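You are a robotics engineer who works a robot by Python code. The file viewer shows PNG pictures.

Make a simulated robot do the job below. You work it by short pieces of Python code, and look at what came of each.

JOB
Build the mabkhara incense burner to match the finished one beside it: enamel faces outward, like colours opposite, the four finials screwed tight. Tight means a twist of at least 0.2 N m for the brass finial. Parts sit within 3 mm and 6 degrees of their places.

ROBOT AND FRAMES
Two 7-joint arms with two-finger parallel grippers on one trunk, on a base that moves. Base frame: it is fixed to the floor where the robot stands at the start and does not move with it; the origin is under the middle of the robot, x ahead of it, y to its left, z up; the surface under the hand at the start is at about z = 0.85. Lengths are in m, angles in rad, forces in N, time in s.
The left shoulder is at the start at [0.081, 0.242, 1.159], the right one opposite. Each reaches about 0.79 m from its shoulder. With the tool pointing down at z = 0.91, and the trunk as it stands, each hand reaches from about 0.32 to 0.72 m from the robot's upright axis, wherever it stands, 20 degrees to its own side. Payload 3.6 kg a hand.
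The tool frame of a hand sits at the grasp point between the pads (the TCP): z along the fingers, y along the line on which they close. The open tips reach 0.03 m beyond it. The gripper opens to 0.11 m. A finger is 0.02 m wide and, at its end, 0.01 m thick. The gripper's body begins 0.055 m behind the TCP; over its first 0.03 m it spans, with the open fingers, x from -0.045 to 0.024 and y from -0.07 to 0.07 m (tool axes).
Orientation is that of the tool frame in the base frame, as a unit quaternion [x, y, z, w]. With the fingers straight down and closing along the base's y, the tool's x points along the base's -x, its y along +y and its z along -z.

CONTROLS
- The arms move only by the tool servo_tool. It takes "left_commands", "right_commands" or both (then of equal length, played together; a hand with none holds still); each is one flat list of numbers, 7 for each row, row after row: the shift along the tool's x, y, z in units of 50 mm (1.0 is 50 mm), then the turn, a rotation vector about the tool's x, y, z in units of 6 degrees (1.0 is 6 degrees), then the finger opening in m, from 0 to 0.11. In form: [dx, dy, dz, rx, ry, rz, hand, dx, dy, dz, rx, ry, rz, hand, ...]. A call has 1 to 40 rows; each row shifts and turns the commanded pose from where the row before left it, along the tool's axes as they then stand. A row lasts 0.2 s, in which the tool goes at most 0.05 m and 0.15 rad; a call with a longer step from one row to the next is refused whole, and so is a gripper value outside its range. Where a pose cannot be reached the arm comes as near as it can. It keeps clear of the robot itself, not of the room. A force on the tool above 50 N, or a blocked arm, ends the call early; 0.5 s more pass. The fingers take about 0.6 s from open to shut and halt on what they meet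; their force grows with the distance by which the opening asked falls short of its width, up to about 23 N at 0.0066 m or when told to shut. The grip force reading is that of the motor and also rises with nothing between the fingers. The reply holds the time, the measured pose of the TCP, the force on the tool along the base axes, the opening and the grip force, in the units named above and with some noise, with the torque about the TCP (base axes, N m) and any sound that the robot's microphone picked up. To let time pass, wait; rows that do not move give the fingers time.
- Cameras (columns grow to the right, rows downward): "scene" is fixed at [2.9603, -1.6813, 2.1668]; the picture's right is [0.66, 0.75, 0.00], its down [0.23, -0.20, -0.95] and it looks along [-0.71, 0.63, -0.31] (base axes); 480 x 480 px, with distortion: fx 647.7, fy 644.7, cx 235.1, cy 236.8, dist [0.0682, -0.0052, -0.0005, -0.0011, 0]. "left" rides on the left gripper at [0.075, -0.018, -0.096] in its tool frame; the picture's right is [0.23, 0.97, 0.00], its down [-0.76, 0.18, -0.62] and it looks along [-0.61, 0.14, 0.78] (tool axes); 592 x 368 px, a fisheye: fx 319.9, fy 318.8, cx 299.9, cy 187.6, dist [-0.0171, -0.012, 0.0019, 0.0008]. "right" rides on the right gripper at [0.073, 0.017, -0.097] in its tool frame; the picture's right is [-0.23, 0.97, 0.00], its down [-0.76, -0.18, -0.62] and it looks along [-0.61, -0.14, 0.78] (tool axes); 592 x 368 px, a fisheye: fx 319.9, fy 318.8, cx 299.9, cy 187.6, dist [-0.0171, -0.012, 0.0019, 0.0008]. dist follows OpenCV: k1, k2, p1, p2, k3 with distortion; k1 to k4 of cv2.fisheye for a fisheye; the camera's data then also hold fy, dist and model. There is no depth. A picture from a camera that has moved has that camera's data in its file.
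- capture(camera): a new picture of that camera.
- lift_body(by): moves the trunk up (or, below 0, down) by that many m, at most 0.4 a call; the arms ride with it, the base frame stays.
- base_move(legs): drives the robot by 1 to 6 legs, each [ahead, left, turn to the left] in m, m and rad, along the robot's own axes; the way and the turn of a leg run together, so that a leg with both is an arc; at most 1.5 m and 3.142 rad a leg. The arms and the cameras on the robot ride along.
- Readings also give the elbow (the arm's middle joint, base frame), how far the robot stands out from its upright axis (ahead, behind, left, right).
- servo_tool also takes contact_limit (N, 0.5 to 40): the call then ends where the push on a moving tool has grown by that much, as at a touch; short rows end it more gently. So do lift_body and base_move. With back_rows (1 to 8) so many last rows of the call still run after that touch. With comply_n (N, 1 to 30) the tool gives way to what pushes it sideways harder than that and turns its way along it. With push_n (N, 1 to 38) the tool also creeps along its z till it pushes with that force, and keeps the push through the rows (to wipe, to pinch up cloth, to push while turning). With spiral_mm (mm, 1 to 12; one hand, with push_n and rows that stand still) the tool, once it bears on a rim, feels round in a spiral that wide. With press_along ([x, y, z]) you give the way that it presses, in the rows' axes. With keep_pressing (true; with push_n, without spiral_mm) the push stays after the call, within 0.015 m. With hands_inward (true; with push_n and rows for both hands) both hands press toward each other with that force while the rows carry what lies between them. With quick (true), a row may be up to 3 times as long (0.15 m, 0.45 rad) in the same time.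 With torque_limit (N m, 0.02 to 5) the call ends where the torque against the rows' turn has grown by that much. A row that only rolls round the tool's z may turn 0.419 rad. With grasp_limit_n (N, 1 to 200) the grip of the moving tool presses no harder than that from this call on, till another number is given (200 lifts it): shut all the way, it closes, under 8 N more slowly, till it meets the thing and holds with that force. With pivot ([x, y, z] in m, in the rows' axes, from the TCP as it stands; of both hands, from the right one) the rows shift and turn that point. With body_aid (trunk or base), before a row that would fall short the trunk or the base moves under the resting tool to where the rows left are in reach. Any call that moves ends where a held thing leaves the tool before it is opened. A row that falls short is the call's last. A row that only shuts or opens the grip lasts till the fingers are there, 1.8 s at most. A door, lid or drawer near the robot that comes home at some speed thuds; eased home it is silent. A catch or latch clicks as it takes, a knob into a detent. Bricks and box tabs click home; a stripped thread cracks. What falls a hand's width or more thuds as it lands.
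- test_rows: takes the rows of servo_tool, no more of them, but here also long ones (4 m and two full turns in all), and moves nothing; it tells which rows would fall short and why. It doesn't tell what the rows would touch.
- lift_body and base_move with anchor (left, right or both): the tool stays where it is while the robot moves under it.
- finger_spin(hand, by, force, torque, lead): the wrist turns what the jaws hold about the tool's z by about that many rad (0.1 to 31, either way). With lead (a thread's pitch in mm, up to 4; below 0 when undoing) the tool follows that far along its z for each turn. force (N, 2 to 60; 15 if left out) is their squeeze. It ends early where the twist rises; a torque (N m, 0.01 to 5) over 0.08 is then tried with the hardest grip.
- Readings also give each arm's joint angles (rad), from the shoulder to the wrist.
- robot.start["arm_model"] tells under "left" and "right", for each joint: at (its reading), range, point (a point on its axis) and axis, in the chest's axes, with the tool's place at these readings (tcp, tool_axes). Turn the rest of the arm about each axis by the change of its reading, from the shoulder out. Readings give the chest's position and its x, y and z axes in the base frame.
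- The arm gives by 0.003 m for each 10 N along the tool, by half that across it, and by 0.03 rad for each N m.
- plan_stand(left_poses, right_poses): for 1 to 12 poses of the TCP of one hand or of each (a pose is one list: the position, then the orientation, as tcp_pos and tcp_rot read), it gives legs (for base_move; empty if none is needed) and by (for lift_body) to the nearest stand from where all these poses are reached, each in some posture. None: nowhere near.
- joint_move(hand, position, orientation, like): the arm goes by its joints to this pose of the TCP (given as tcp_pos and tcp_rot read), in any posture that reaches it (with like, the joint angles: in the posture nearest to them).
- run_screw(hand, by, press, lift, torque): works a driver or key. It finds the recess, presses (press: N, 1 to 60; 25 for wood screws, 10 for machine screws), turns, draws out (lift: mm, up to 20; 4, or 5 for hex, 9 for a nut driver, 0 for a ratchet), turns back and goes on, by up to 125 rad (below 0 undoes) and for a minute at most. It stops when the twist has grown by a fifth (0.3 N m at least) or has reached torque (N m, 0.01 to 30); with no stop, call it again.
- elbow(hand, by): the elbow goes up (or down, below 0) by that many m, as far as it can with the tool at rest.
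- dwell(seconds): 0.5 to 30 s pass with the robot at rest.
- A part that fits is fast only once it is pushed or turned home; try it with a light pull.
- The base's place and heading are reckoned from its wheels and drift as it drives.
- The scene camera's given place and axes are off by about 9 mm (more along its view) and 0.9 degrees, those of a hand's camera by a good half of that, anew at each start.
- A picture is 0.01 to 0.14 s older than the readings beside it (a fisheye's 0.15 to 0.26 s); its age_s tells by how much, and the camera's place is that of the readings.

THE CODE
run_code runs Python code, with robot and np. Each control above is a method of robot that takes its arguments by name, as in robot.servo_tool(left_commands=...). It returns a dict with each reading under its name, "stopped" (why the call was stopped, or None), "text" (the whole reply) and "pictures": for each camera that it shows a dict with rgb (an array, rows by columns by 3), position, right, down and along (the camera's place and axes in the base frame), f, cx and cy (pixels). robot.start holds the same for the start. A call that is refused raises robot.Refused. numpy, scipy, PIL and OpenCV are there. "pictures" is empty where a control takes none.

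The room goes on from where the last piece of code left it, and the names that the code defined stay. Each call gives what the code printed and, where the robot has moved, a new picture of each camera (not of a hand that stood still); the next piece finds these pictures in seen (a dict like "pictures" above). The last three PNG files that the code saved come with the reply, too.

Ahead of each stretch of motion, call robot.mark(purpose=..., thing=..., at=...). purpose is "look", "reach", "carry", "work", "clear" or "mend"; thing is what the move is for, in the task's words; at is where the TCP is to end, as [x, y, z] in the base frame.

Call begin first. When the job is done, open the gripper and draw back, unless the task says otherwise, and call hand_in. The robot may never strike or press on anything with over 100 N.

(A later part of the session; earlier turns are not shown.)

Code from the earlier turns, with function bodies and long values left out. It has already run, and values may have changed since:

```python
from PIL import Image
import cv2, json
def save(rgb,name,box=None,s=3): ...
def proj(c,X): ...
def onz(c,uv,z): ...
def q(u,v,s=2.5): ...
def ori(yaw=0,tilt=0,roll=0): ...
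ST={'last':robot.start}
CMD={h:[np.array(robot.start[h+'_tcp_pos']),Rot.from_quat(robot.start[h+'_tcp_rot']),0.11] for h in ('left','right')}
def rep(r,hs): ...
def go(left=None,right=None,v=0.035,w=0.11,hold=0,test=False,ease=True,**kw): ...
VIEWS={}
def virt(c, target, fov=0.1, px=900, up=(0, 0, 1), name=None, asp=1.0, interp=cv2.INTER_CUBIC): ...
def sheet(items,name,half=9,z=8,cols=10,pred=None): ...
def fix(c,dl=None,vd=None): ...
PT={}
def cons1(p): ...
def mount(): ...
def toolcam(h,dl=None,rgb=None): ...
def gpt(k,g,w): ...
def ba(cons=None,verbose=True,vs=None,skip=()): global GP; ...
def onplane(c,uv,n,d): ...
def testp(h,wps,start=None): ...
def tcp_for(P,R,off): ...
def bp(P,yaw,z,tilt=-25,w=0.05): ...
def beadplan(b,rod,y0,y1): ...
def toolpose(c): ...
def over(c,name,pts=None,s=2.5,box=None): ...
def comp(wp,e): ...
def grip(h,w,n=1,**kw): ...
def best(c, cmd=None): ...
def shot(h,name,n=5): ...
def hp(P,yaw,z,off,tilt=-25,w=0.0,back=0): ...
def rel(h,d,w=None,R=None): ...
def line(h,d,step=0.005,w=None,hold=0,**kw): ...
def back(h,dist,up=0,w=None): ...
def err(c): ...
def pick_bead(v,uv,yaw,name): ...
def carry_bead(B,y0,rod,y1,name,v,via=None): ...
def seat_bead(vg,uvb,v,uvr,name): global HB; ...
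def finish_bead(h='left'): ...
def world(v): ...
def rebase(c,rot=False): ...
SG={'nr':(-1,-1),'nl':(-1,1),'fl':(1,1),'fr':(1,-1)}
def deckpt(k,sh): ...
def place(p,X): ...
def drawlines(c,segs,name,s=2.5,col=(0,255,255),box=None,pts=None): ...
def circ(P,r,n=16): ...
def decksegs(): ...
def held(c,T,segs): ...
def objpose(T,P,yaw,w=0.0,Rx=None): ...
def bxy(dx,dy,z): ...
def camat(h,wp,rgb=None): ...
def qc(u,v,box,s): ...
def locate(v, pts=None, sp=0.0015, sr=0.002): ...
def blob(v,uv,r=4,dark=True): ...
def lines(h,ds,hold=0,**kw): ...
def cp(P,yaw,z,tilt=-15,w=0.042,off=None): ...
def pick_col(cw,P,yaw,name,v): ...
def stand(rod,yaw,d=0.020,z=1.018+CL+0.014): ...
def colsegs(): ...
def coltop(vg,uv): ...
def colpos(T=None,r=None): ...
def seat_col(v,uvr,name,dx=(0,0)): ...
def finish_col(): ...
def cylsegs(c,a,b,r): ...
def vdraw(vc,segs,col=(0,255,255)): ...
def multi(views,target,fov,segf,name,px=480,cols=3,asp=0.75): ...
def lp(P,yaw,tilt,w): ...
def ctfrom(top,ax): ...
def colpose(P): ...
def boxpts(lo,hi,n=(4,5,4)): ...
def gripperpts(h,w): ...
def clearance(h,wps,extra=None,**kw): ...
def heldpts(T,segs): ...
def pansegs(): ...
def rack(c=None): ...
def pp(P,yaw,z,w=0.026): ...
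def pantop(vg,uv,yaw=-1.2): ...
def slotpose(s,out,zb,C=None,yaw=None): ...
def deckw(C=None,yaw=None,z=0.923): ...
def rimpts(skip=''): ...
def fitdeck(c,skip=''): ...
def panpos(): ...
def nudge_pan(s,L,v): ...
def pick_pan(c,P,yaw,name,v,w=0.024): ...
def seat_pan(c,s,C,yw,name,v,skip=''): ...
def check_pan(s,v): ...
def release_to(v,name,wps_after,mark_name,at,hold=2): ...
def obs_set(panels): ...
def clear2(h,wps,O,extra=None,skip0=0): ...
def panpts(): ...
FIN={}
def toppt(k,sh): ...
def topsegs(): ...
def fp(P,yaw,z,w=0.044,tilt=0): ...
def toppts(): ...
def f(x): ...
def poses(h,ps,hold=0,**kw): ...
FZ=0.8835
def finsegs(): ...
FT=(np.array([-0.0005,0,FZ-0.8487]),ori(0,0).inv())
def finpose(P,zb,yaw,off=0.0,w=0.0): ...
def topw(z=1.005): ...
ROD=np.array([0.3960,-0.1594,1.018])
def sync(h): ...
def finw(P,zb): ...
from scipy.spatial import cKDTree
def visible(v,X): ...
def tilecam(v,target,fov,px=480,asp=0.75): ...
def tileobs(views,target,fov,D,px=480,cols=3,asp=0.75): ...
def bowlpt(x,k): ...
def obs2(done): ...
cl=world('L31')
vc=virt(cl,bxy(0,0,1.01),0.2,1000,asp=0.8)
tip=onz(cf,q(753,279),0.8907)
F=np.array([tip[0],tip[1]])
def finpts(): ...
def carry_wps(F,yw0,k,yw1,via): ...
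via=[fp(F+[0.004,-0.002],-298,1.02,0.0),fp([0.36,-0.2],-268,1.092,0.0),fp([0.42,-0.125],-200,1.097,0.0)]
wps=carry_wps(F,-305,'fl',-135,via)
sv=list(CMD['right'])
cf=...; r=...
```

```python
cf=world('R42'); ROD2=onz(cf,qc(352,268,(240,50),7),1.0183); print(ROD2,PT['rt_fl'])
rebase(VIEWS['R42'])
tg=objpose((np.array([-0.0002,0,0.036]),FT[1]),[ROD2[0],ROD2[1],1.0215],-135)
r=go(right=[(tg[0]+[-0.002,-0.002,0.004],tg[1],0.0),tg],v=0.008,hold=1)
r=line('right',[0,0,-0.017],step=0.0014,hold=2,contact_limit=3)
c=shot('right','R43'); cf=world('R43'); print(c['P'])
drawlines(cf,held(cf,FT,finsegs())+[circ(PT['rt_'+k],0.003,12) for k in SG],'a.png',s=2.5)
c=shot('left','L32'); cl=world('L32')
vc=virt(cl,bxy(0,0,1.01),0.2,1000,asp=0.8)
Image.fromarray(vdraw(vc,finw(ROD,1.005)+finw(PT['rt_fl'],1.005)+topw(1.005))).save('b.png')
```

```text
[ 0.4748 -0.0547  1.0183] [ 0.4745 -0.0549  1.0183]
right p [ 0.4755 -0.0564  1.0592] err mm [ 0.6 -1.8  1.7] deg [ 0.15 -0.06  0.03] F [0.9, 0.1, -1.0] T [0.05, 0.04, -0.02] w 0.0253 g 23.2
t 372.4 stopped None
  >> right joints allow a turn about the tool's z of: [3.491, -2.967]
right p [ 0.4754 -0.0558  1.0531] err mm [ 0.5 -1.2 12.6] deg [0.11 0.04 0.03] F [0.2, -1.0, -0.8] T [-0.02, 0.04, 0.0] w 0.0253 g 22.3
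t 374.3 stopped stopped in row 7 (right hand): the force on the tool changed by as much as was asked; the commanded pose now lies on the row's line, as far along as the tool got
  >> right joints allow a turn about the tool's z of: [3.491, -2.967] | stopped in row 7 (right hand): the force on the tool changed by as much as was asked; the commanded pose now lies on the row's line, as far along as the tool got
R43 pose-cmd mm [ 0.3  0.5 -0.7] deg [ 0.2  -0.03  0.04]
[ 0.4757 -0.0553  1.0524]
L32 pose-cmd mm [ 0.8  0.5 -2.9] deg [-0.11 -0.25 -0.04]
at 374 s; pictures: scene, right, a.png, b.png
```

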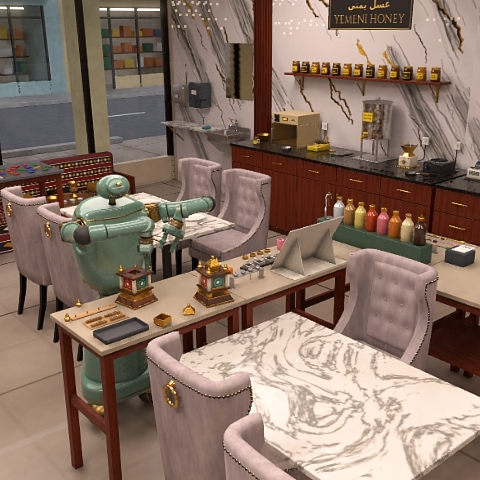

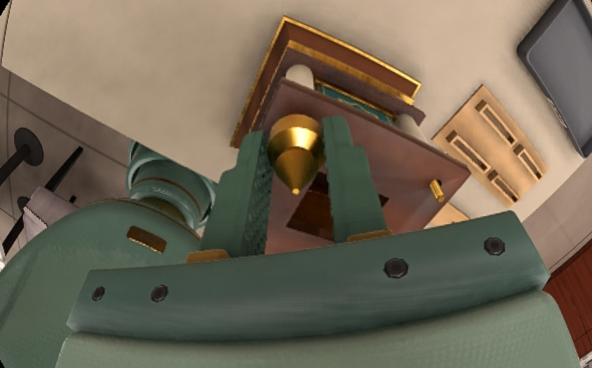

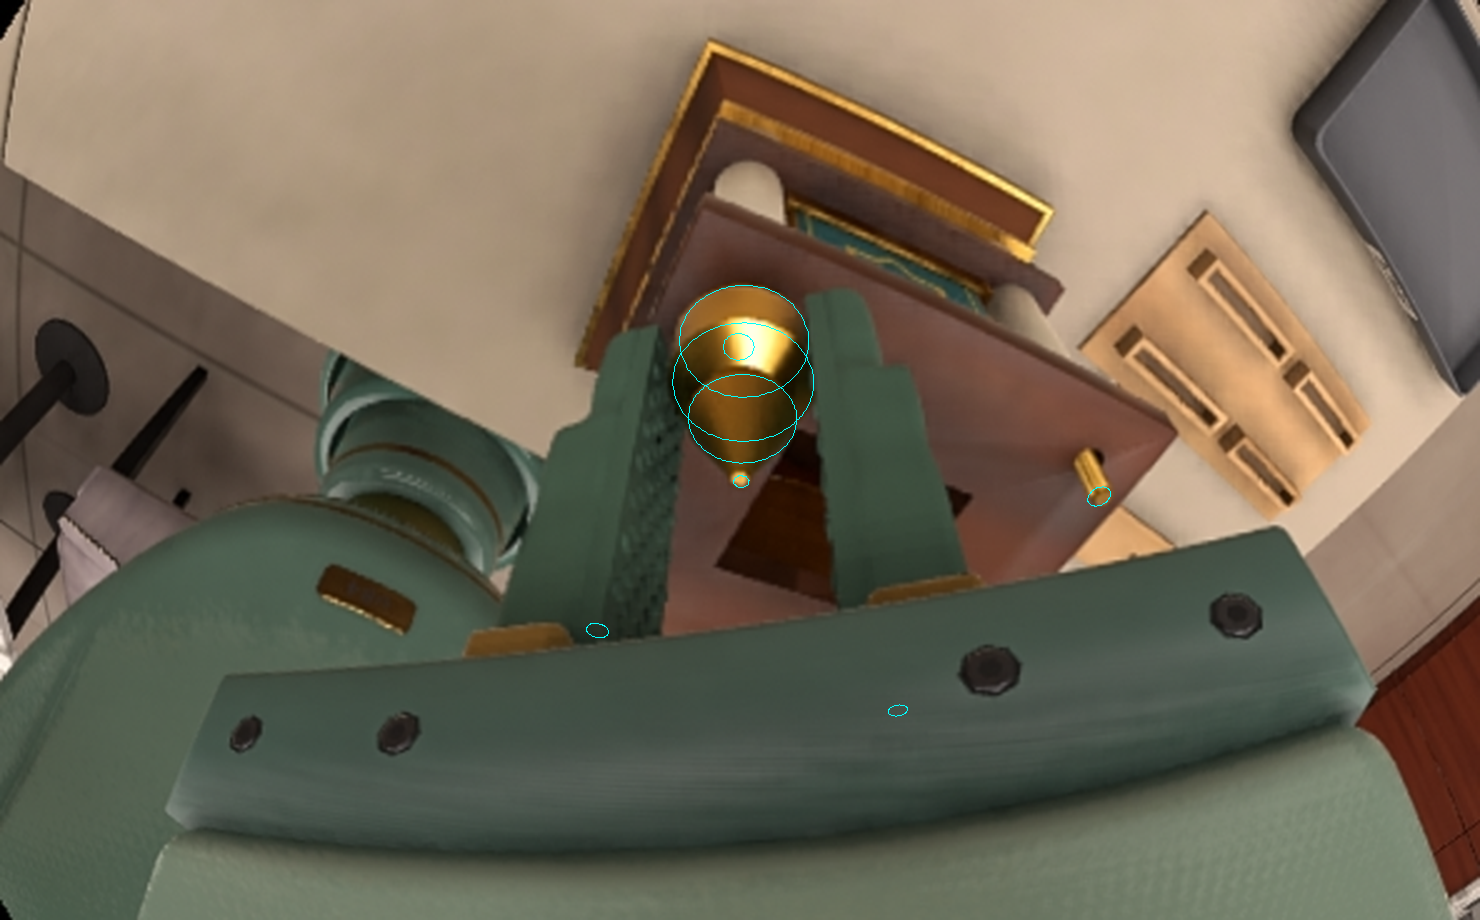

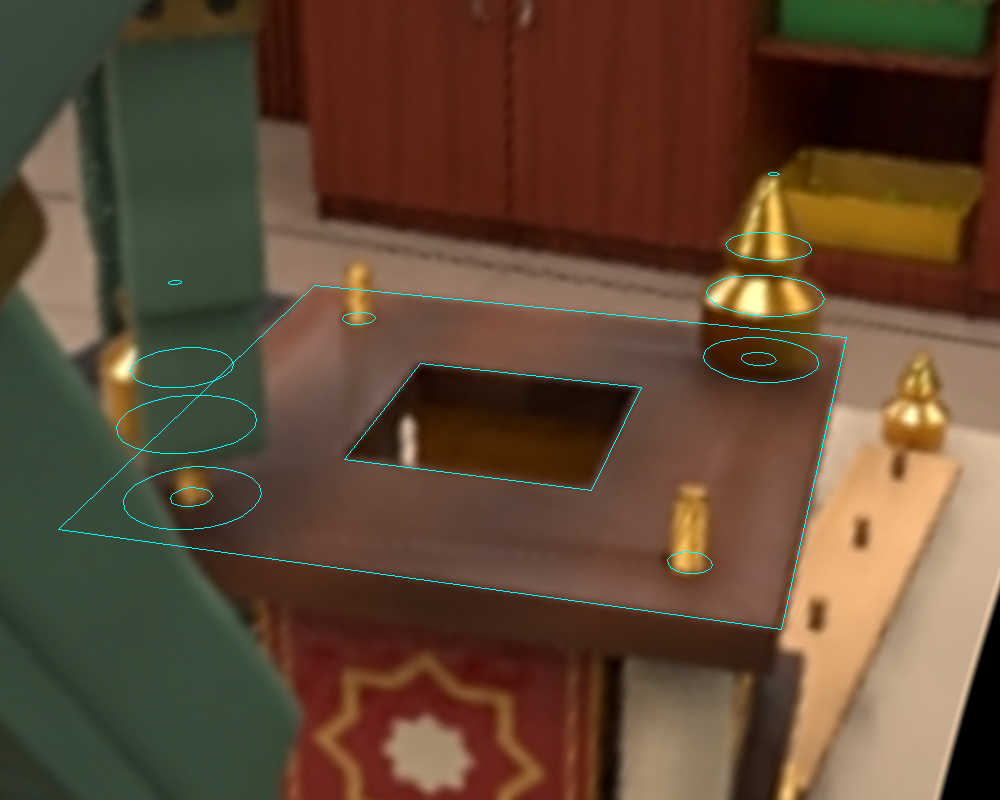

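```python
def featshift(v1,v2,uv1,z,r=9):
    # match a patch lying at height z between two views
    c1,c2=world(v1),world(v2); X=onz(c1,uv1,z)
    g=np.arange(-40,41)*0.0002; GX,GY=np.meshgrid(g,g); Pw=np.stack([X[0]+GX,X[1]+GY,np.full_like(GX,z)],-1)
    def samp(c):
        uv=proj(c,Pw).astype(np.float32); return cv2.remap(c['rgb'],uv[...,0],uv[...,1],cv2.INTER_CUBIC).astype(np.float32)
    a,b=samp(c1),samp(c2); m=15
    res=cv2.matchTemplate(b,a[m:-m,m:-m],cv2.TM_CCOEFF_NORMED); _,mx,_,loc=cv2.minMaxLoc(res)
    return np.round((np.array(loc)-m)*0.2,2),round(mx,2)
for nm,uv,z in (('corner fl',q(689,90),1.005),('corner fr',q(1158,338),1.005),('rod fr',q(1086,386),1.0183),('hole',q(957,393),1.005),('rack',q(1190,158),0.853)):
    print(nm,featshift('R42','R43',uv,z))
cl=world('L31')
for k in ('nl','fr'):
    print(k,featshift('L31','L32',proj(cl,PT['rt_'+k]),1.018))
print('f4',featshift('L31','L32',proj(cl,FIN['f4']-[0,0,0.02]),0.871))
```

```text
corner fl (array([-3., -2.]), 0.65)
corner fr (array([-0.8, -0.8]), 0.65)
rod fr (array([ 1., -1.]), 0.86)
hole (array([ 1. , -0.8]), 0.97)
rack (array([ 1. , -0.2]), 0.97)
nl (array([ 0.4, -1.8]), 0.97)
fr (array([ 1.6, -3. ]), 0.86)
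f4 (array([ 0.4, -2.6]), 0.96)
at 374 s; pictures: none, as the robot has not moved
```

```python
r=lines('right',[[-0.0003,0.0003,-0.0005]]+[[0,0,-0.001]]*11,hold=2,contact_limit=5)
print(r['text'].split('right_tcp_pos')[1][:200])
c=shot('right','R44'); cf=world('R44'); print(c['P'])
for nm,uv,z in (('rod fr',q(1086,386),1.0183),('hole',q(957,393),1.005),('rack',q(1190,158),0.853)):
    print(nm,featshift('R42','R44',uv,z))
drawlines(cf,held(cf,FT,finsegs())+[circ(PT['rt_'+k],0.003,12) for k in SG],'a.png',s=2.5)
c=shot('left','L33'); cl=world('L33')
vc=virt(cl,bxy(0,0,1.01),0.2,1000,asp=0.8)
Image.fromarray(vdraw(vc,finw(ROD,1.005)+finw(PT['rt_fl'],1.005)+topw(1.005))).save('b.png')
```

```text
right p [ 0.4751 -0.0563  1.0446] err mm [ 0.  -0.8  3. ] deg [ 0.11  0.04 -0.08] F [-1.8, -0.4, -0.5] T [-0.03, 0.0, -0.05] w 0.0253 g 22.9
t 377.5 stopped stopped in row 14 (right hand): the force on the tool changed by as much as was asked; the commanded pose now lies on the row's line, as far along as the tool got
  >> right joints allow a turn about the tool's z of: [3.491, -2.967] | stopped in row 14 (right hand): the force on the tool changed by as much as was asked; the commanded pose now lies on the row's line, as far along as the tool got
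: [0.4751, -0.0563, 1.0446]
right_tcp_rot: [0.924, 0.382, 0.0, -0.001]
right_contact_force: [-1.8, -0.4, -0.5]
right_mean force: [-0.72, -2.1, 6.14]
right_ft_torque: [-0.03, 0.0, -0.05]
right_gripper_
R44 pose-cmd mm [ 0.1  0.1 -0.5] deg [ 0.18 -0.02 -0.01]
[ 0.4752 -0.0562  1.0441]
rod fr (array([ 1.4, -1.4]), 0.79)
hole (array([ 1. , -1.4]), 0.98)
rack (array([ 1.2, -0.6]), 0.99)
L33 pose-cmd mm [ 0.7  0.6 -2.8] deg [-0.11 -0.25 -0.04]
at 378 s; pictures: scene, right, a.png, b.png
```

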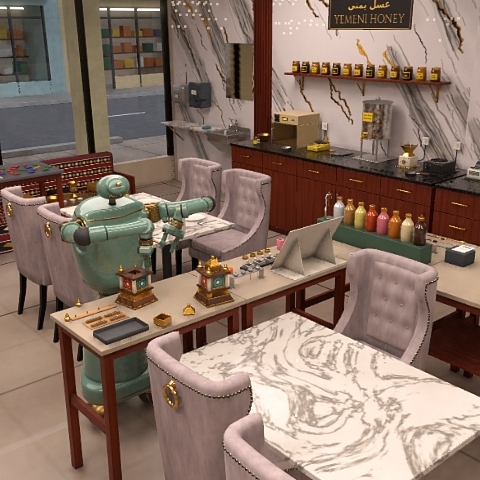

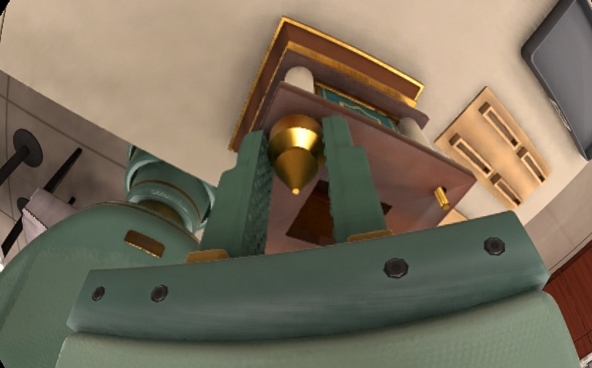

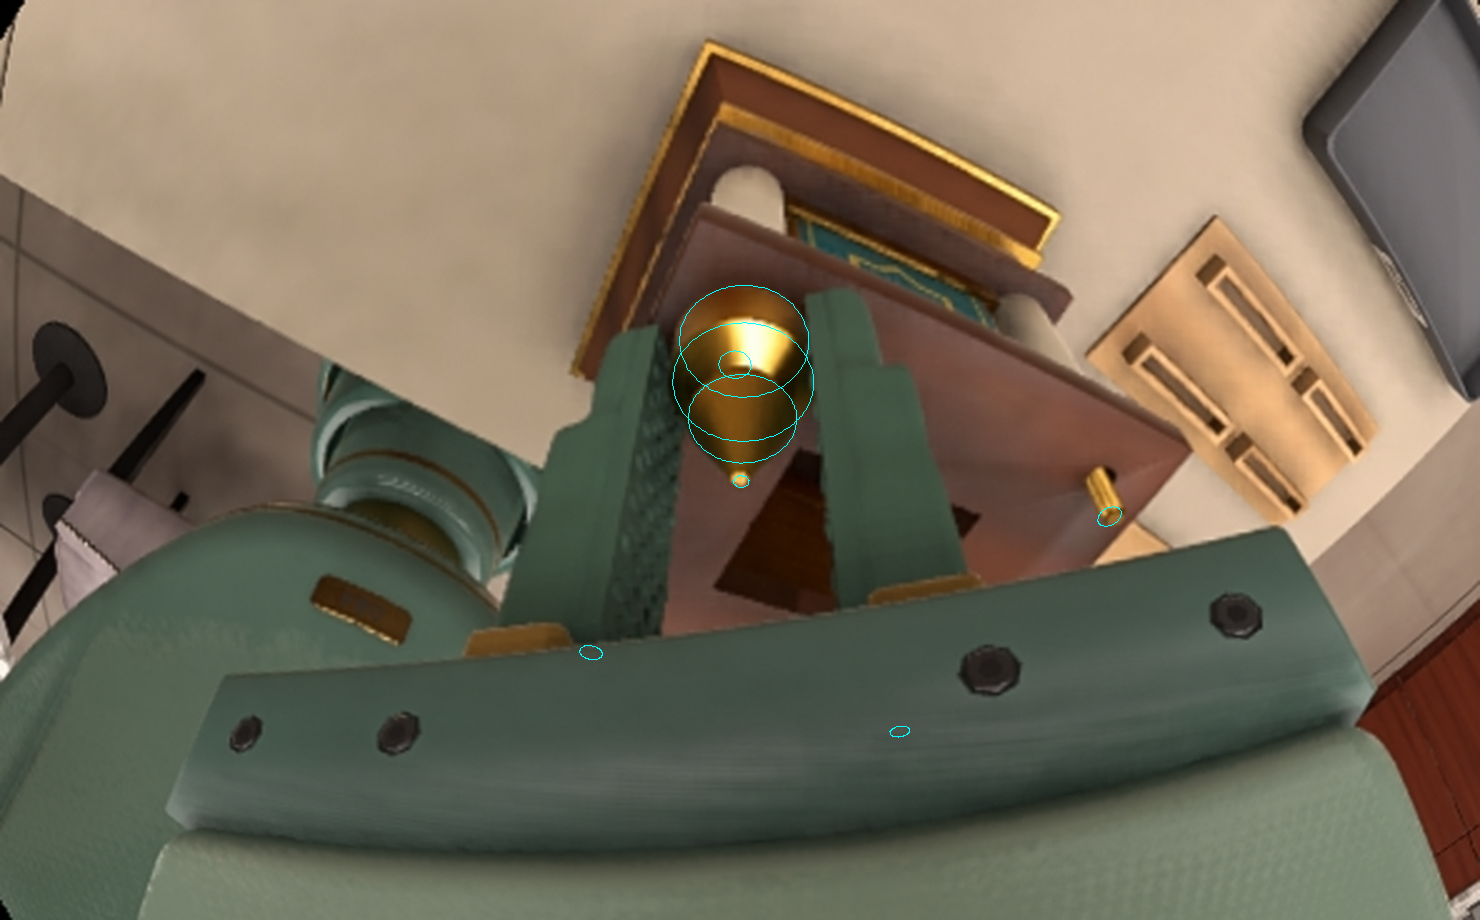

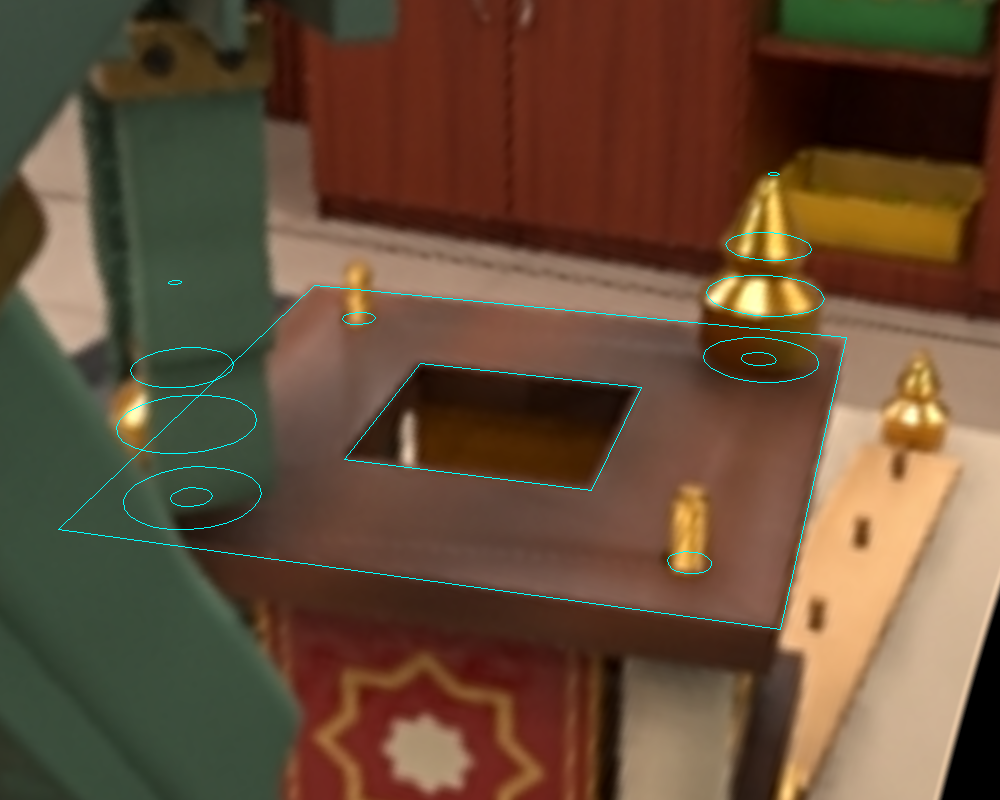

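```python
def spin(by,lead=0.8,force=20):
    r=robot.finger_spin(hand='right',by=by,force=force,torque=0.3,lead=lead); ST['last']=r
    print(' | '.join(l for l in r['text'].split('\n') if not l.startswith(('left','chest','stands','robot x','trunk'))))
    sync('right'); return r
def yawof(R):
    v=-R.apply([1,0,0]); return np.degrees(np.arctan2(v[1],v[0]))
robot.mark(purpose='work',thing='screw the second finial tight',at=[0.475,-0.056,1.041])
r=spin(31)
c=shot('right','R45'); cf=world('R45'); print(yawof(c['R']))
drawlines(cf,finw(PT['rt_fl'],1.005)+[circ(PT['rt_'+k],0.003,12) for k in SG]+topw(1.005),'a.png',s=2.5)
c=shot('left','L34'); cl=world('L34')
vc=virt(cl,bxy(0,0,1.01),0.2,1000,asp=0.8)
Image.fromarray(vdraw(vc,finw(ROD,1.005)+finw(PT['rt_fl'],1.005)+topw(1.005))).save('b.png')
```

```text
t: 443.1 | right_tcp_pos: [0.4742, -0.0553, 1.0422] | right_tcp_rot: [-0.381, 0.925, -0.001, 0.0] | right_contact_force: [-1.2, -0.2, -0.6] | right_mean force: [0.48, 0.2, -0.3] | right_ft_torque: [0.0, 0.01, 0.0] | right_gripper_width: 0.0399 | right_gripper_force: 0.0 | right_joint angles: [1.871, 0.37, -1.503, 1.698, -2.129, 2.054, 3.005] | right_elbow: [0.3785, -0.3263, 1.1992] | fingers rolled: 21.991 | strokes: 8
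R45 pose-cmd mm [ 0.1 -0.3 -0.3] deg [-0.08  0.03  0.03]
44.7995989652632
L34 pose-cmd mm [ 1.   0.6 -3. ] deg [-0.11 -0.25 -0.04]
at 443 s; pictures: scene, right, a.png, b.png
```

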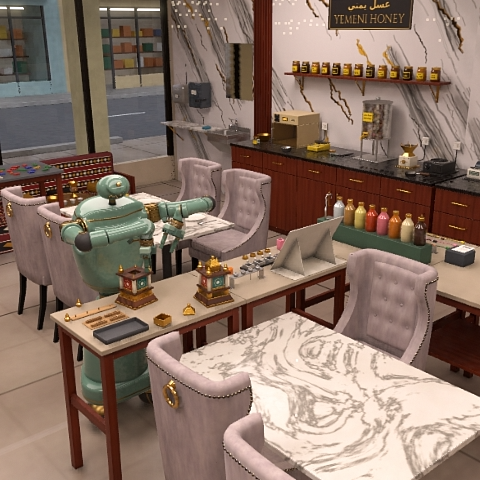

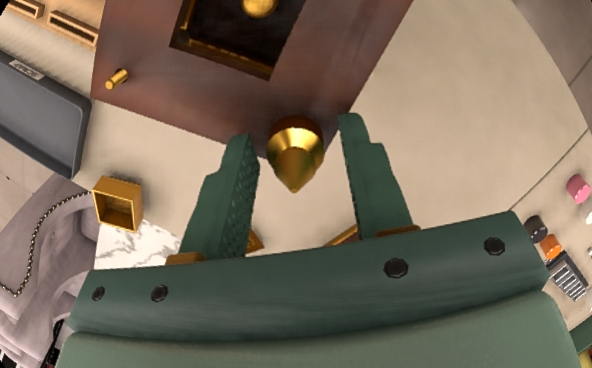

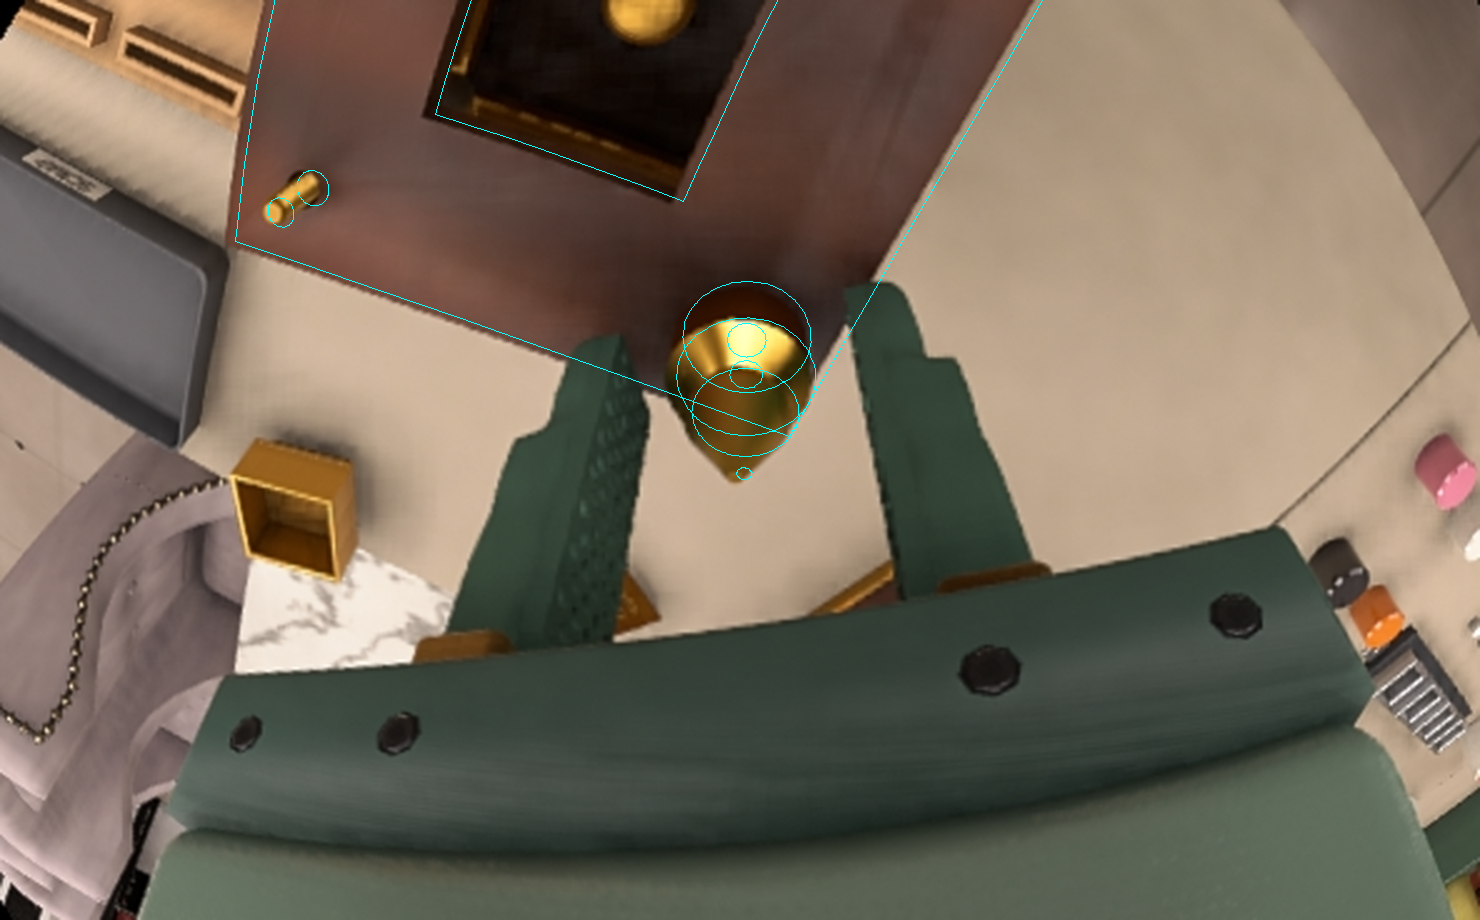

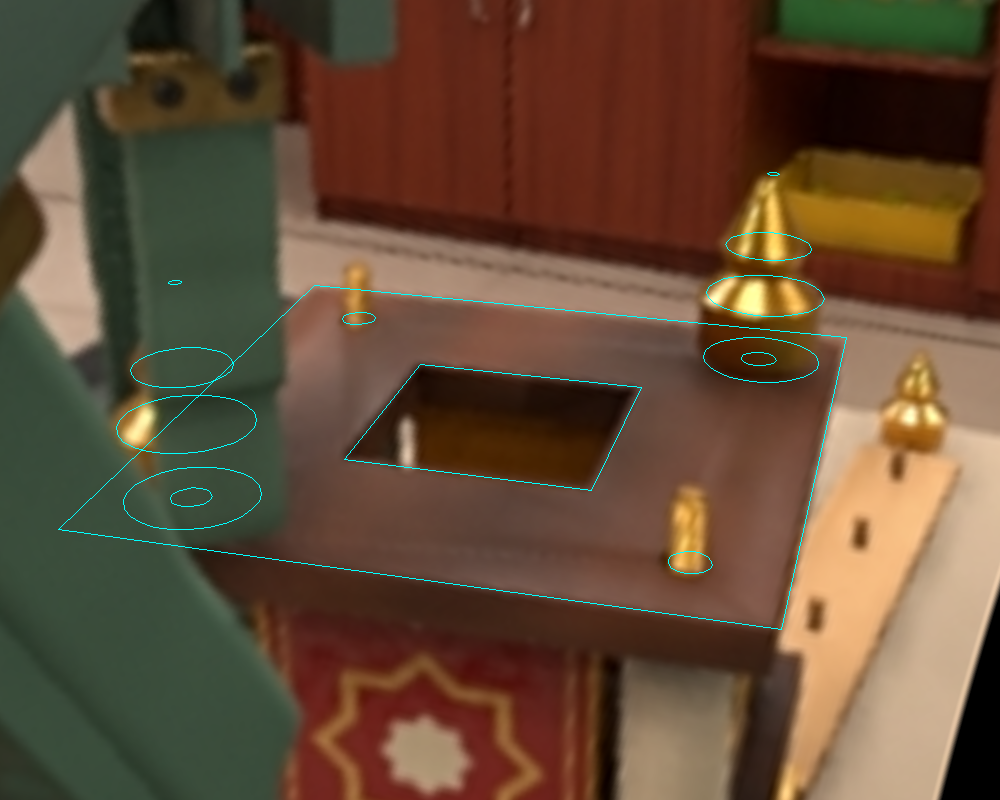

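```python
r=spin(20)
def check(k,n1,n2,done):
    c=shot('right',n1); cf=world(n1); print('yaw',yawof(c['R']))
    drawlines(cf,finw(PT['rt_'+k],1.005)+[circ(PT['rt_'+j],0.003,12) for j in SG]+topw(1.005),'a.png',s=2.5)
    c=shot('left',n2); cl=world(n2)
    vc=virt(cl,bxy(0,0,1.01),0.2,1000,asp=0.8)
    Image.fromarray(vdraw(vc,sum([finw(PT['rt_'+j],1.005) for j in done],[])+topw(1.005))).save('b.png')
check('fl','R46','L35',['nr','fl'])
```

```text
t: 472.6 | right_tcp_pos: [0.475, -0.0561, 1.0412] | right_tcp_rot: [0.954, 0.3, -0.002, -0.003] | right_contact_force: [-1.0, -0.1, -0.1] | right_mean force: [-0.17, 0.16, 0.36] | right_ft_torque: [0.02, -0.02, 0.01] | right_gripper_width: 0.0389 | right_gripper_force: 0.1 | right_joint angles: [2.07, 0.358, -1.759, 1.693, -1.817, 1.766, 0.134] | right_elbow: [0.3709, -0.3221, 1.2546] | fingers rolled: 3.316 | strokes: 4 | stopped: the twist at the wrist rose to the torque asked for
R46 pose-cmd mm [ 0.1  0.7 -0.3] deg [-0.04 -0.08 -0.07]
yaw -145.15453329351752
L35 pose-cmd mm [ 1.   0.6 -2.9] deg [-0.11 -0.25 -0.04]
at 473 s; pictures: scene, right, a.png, b.png
```

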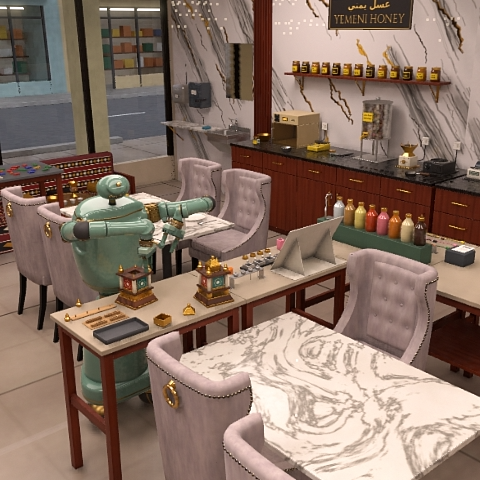

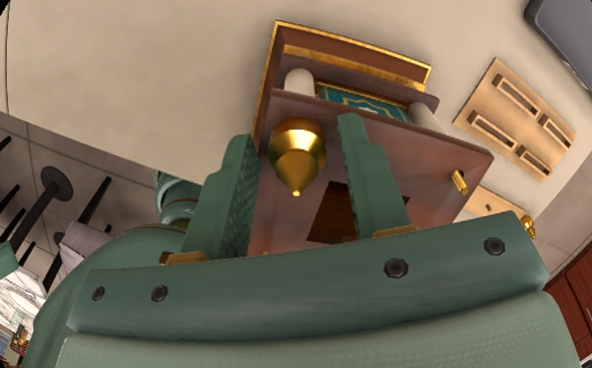

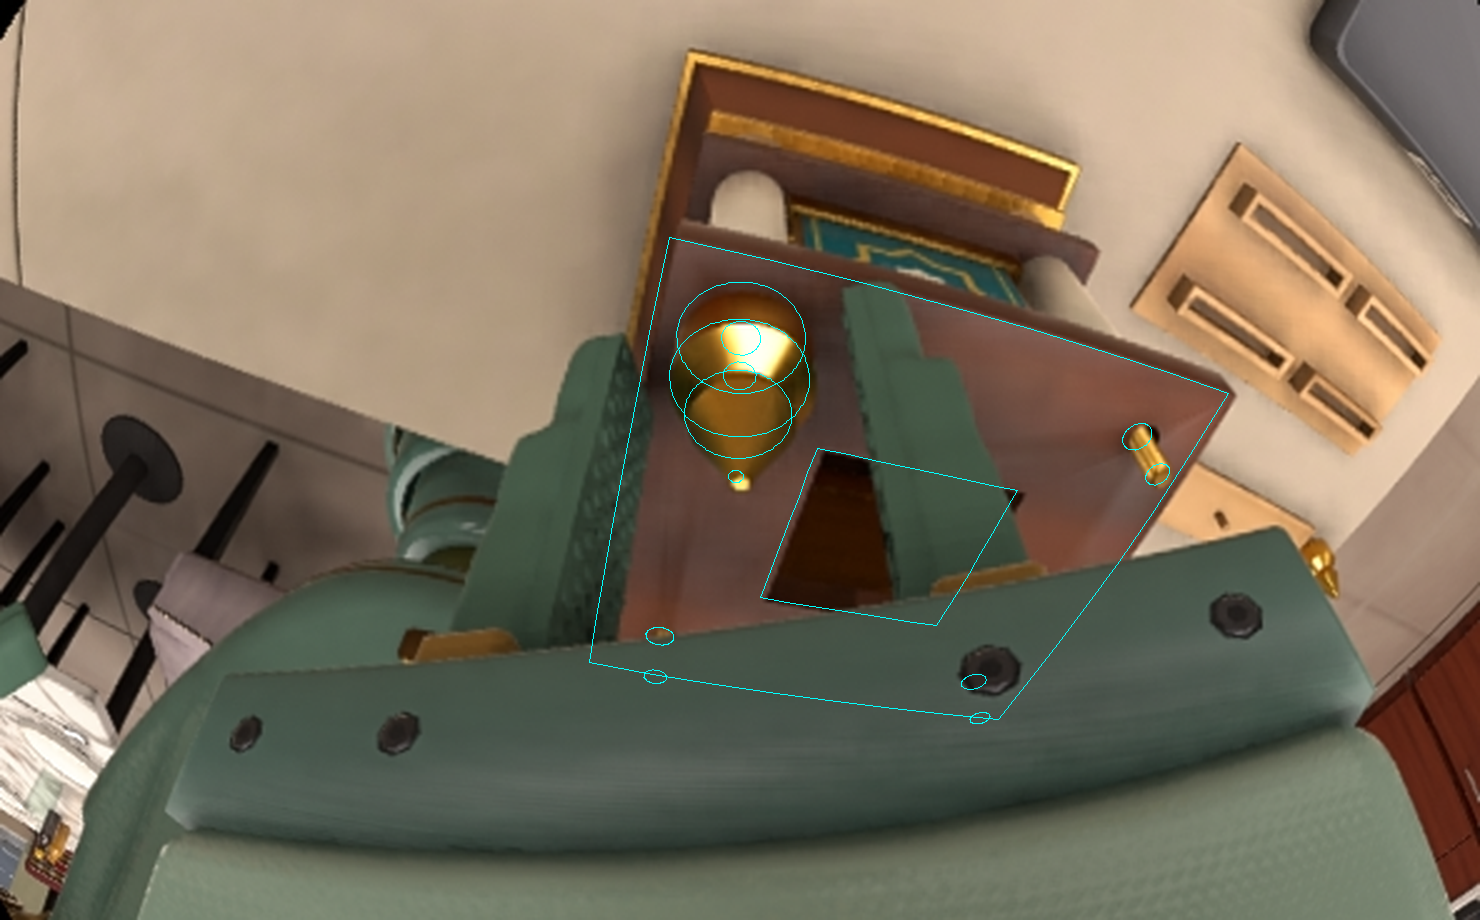

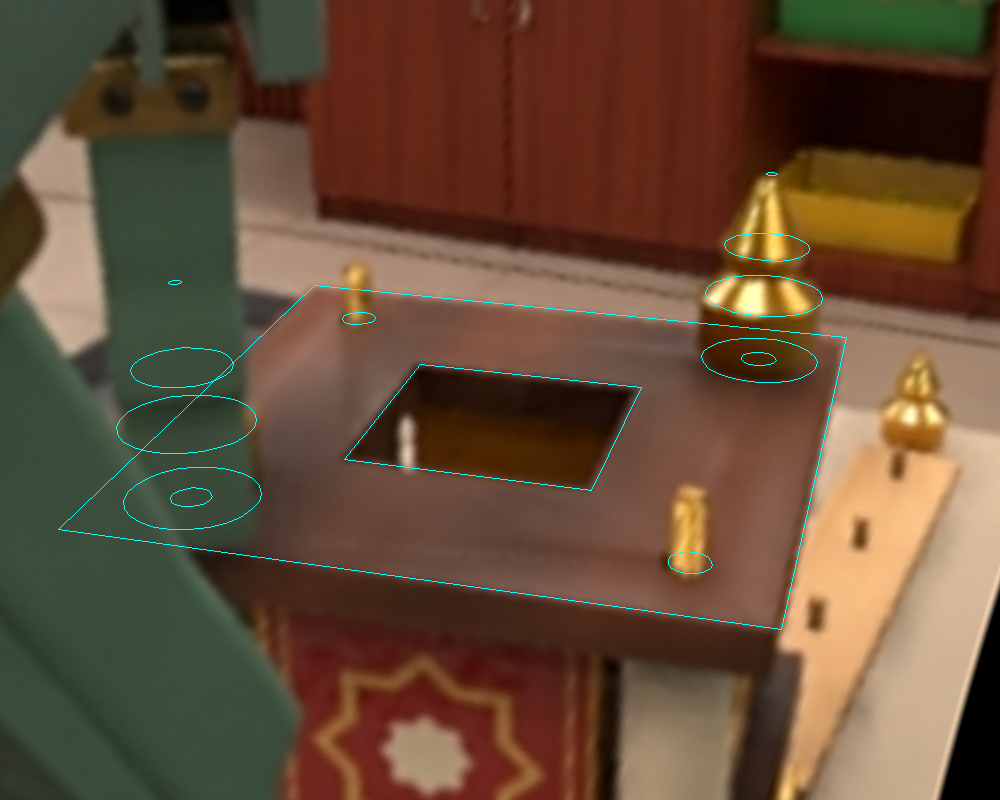

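```python
rebase(VIEWS['R46'])
F=FIN['f2']
P0=CMD['right'][0]
wps=[fp([P0[0]-0.002,P0[1]-0.003],-144,1.09,0.04),fp([0.42,-0.19],-135,1.095,0.04),fp([0.335,-0.315],-122,1.02,0.04),fp([F[0]+0.003,F[1]],-120,0.95,0.04)]
clear2('right',wps+[fp(F,-120,FZ,0.04)],obs2(['nr','fl']),skip0=14)
r=go(right=wps+[fp(F,-120,FZ,0.04)],v=0.03,test=True)
if 'short' not in r['text']:
    robot.mark(purpose='reach',thing='third finial',at=[F[0],F[1],FZ])
    r=go(right=wps,v=0.03,hold=3)
    c=shot('right','R47'); cf=world('R47')
    drawlines(cf,finw(F,0.849),'a.png',s=2.5)
    c=shot('left','L36'); cl=world('L36')
    vc=virt(cl,bxy(0,0,1.01),0.2,1000,asp=0.8)
    Image.fromarray(vdraw(vc,finw(ROD,1.005)+finw(PT['rt_fl'],1.005)+topw(1.005))).save('b.png')
```

```text
{'fin_nr': (17, 0.32), 'fin_fl': (14, 0.02)}
19 every row is in reach
right p [ 0.2999 -0.3457  0.9487] err mm [-0.1 -0.5 -1.3] deg [ 0.02 -0.26 -0.16] F [-0.4, 0.5, -0.2] T [0.02, 0.01, 0.05] w 0.0396 g 0.1
t 476.7 stopped None
  >> right joints allow a turn about the tool's z of: [3.665, -2.269]
R47 pose-cmd mm [-0.1 -0.1 -1.9] deg [ 0.09 -0.27 -0.17]
L36 pose-cmd mm [ 0.8  0.4 -2.9] deg [-0.1  -0.25 -0.04]
at 477 s; pictures: scene, right, a.png, b.png
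```

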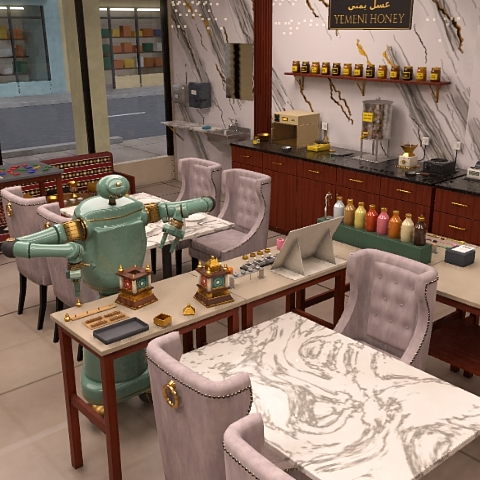

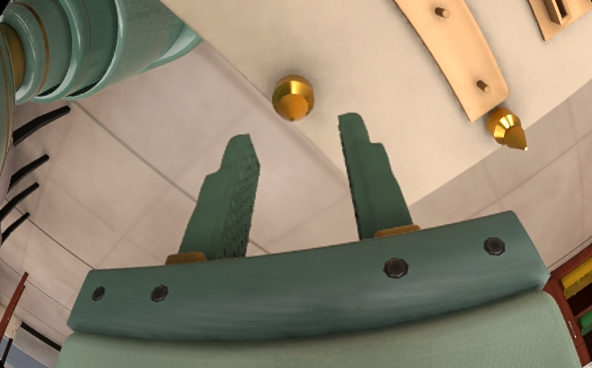

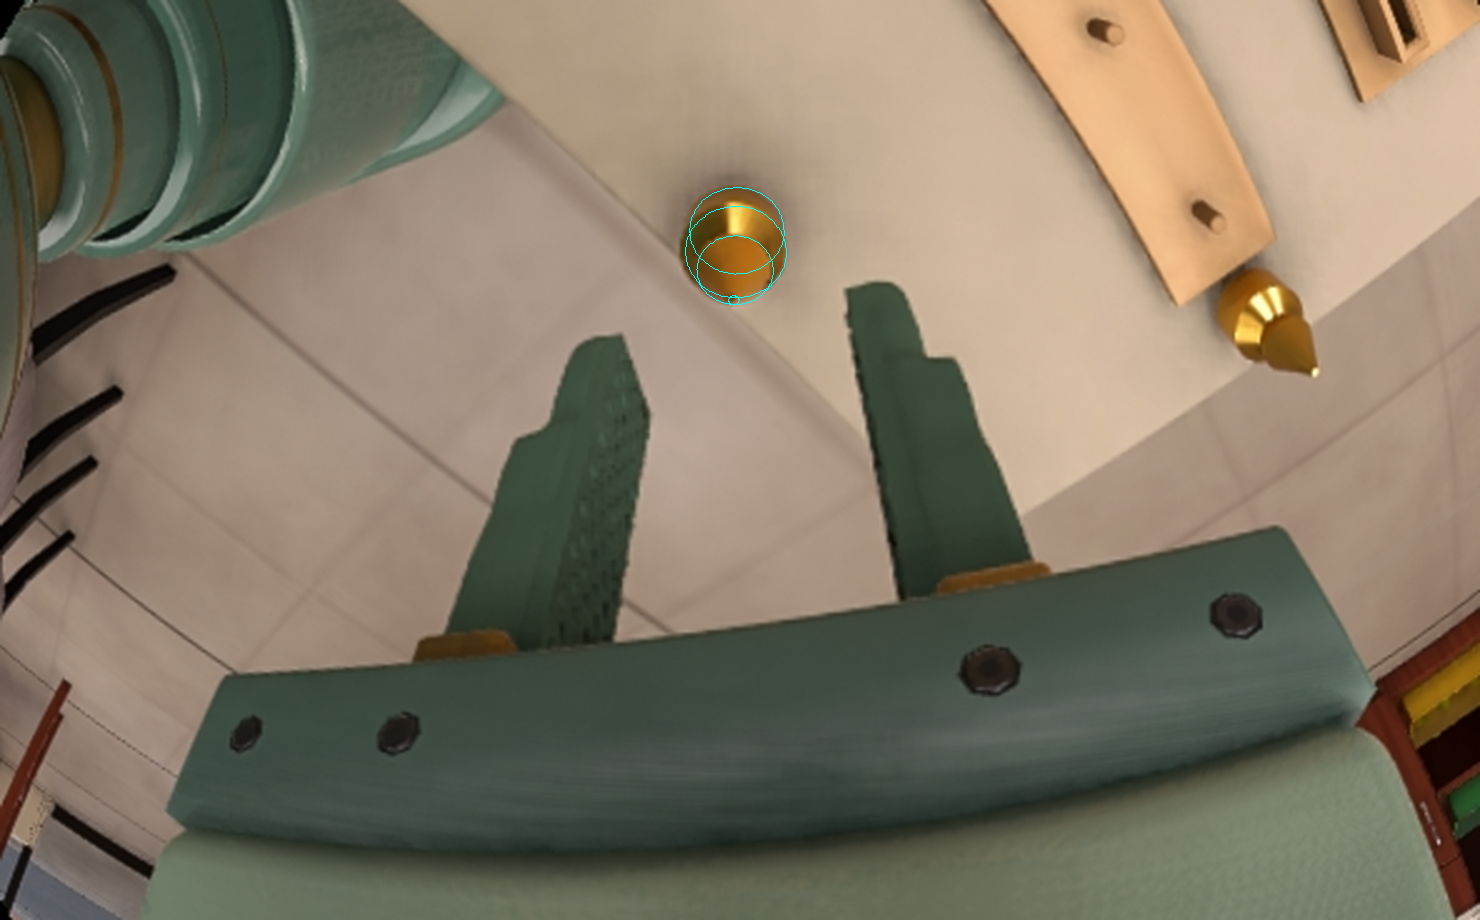

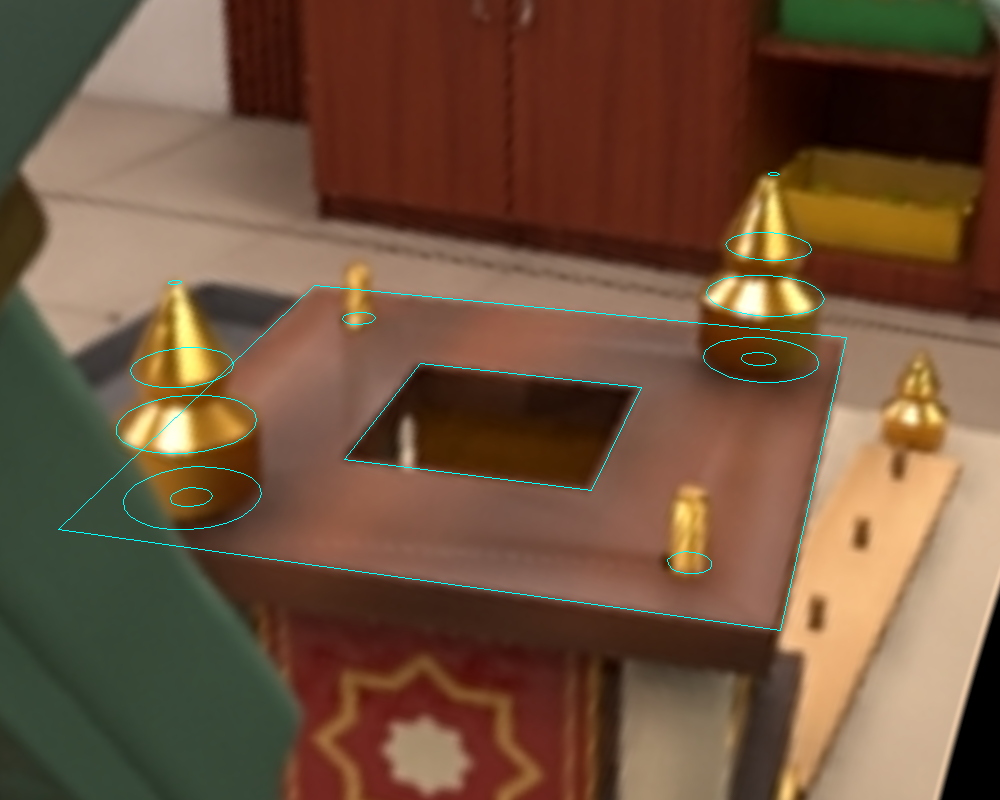

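```python
cf=world('R47'); F0=FIN['f2']
uv=proj(cf,np.array([F0[0],F0[1],0.864]))+np.array([-3.5,-1.5])/2.5
F=onz(cf,uv,0.864)[:2]; print(F,F0)
rebase(VIEWS['R47'])
via=[fp(F+[0.02,0.012],-118,1.0,0.0),fp([0.37,-0.255],-110,1.088,0.0),fp([0.392,-0.15],-102,1.10,0.0),fp([0.387,-0.105],-100,1.088,0.0)]
wps=[fp(F+[0.002,0],-120,0.93,0.0)]+via+[finpose(PT['rt_nl'],1.034,-100,off=0.02)]
sv=list(CMD['right']); CMD['right']=list(fp(F,-120,FZ,0.0))
clear2('right',wps,obs2(['nr','fl']),extra=finpts()); r=go(right=wps,v=0.03,test=True); CMD['right']=sv
if 'short' not in r['text']:
    r=go(right=[fp(F,-120,FZ,0.04)],v=0.022,hold=1)
    r=grip('right',0.0,2)
    if 0.022<r['right_gripper_width']<0.028:
        robot.mark(purpose='carry',thing='third finial onto the near left rod',at=[0.383,-0.068,1.044])
        r=go(right=wps,v=0.03,hold=3)
        c=shot('right','R48'); cf=world('R48')
        drawlines(cf,held(cf,FT,finsegs())+[circ(PT['rt_'+k],0.003,12) for k in SG],'a.png',s=2.5)
        save(c['rgb'],'b.png',box=(240,50,400,200),s=7)
```

```text
[ 0.2967 -0.3443] [ 0.297  -0.3452  0.8905]
{'body': (28, 0.99), 'fin_nr': (16, 0.86), 'rod_nl': (16, 0.99)}
16 every row is in reach
right p [ 0.2966 -0.344   0.8842] err mm [-0.1  0.3  0.7] deg [ 0.02 -0.26 -0.16] F [0.4, -0.5, 0.0] T [-0.03, 0.03, 0.0] w 0.0396 g 0.0
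t 477.9 stopped None
  >> right joints allow a turn about the tool's z of: [3.491, -2.443]
right p [ 0.2962 -0.3441  0.8847] err mm [-0.5  0.2  1.2] deg [ 0.02 -0.26 -0.16] F [0.8, 0.3, 2.9] T [-0.02, 0.01, 0.01] w 0.0251 g 22.9
t 478.7 stopped None
  >> right joints allow a turn about the tool's z of: [3.491, -2.443]
right p [ 0.3788 -0.0855  1.0702] err mm [-0.8  1.7  1.4] deg [-0.16  0.01  0.02] F [-0.2, 0.1, 0.1] T [0.03, -0.02, 0.01] w 0.0251 g 22.1
t 482.6 stopped None
  >> right joints allow a turn about the tool's z of: [4.014, -2.618]
R48 pose-cmd mm [-0.3  1.9  1.2] deg [-0.03 -0.03 -0.04]
at 483 s; pictures: scene, right, a.png, b.png
```

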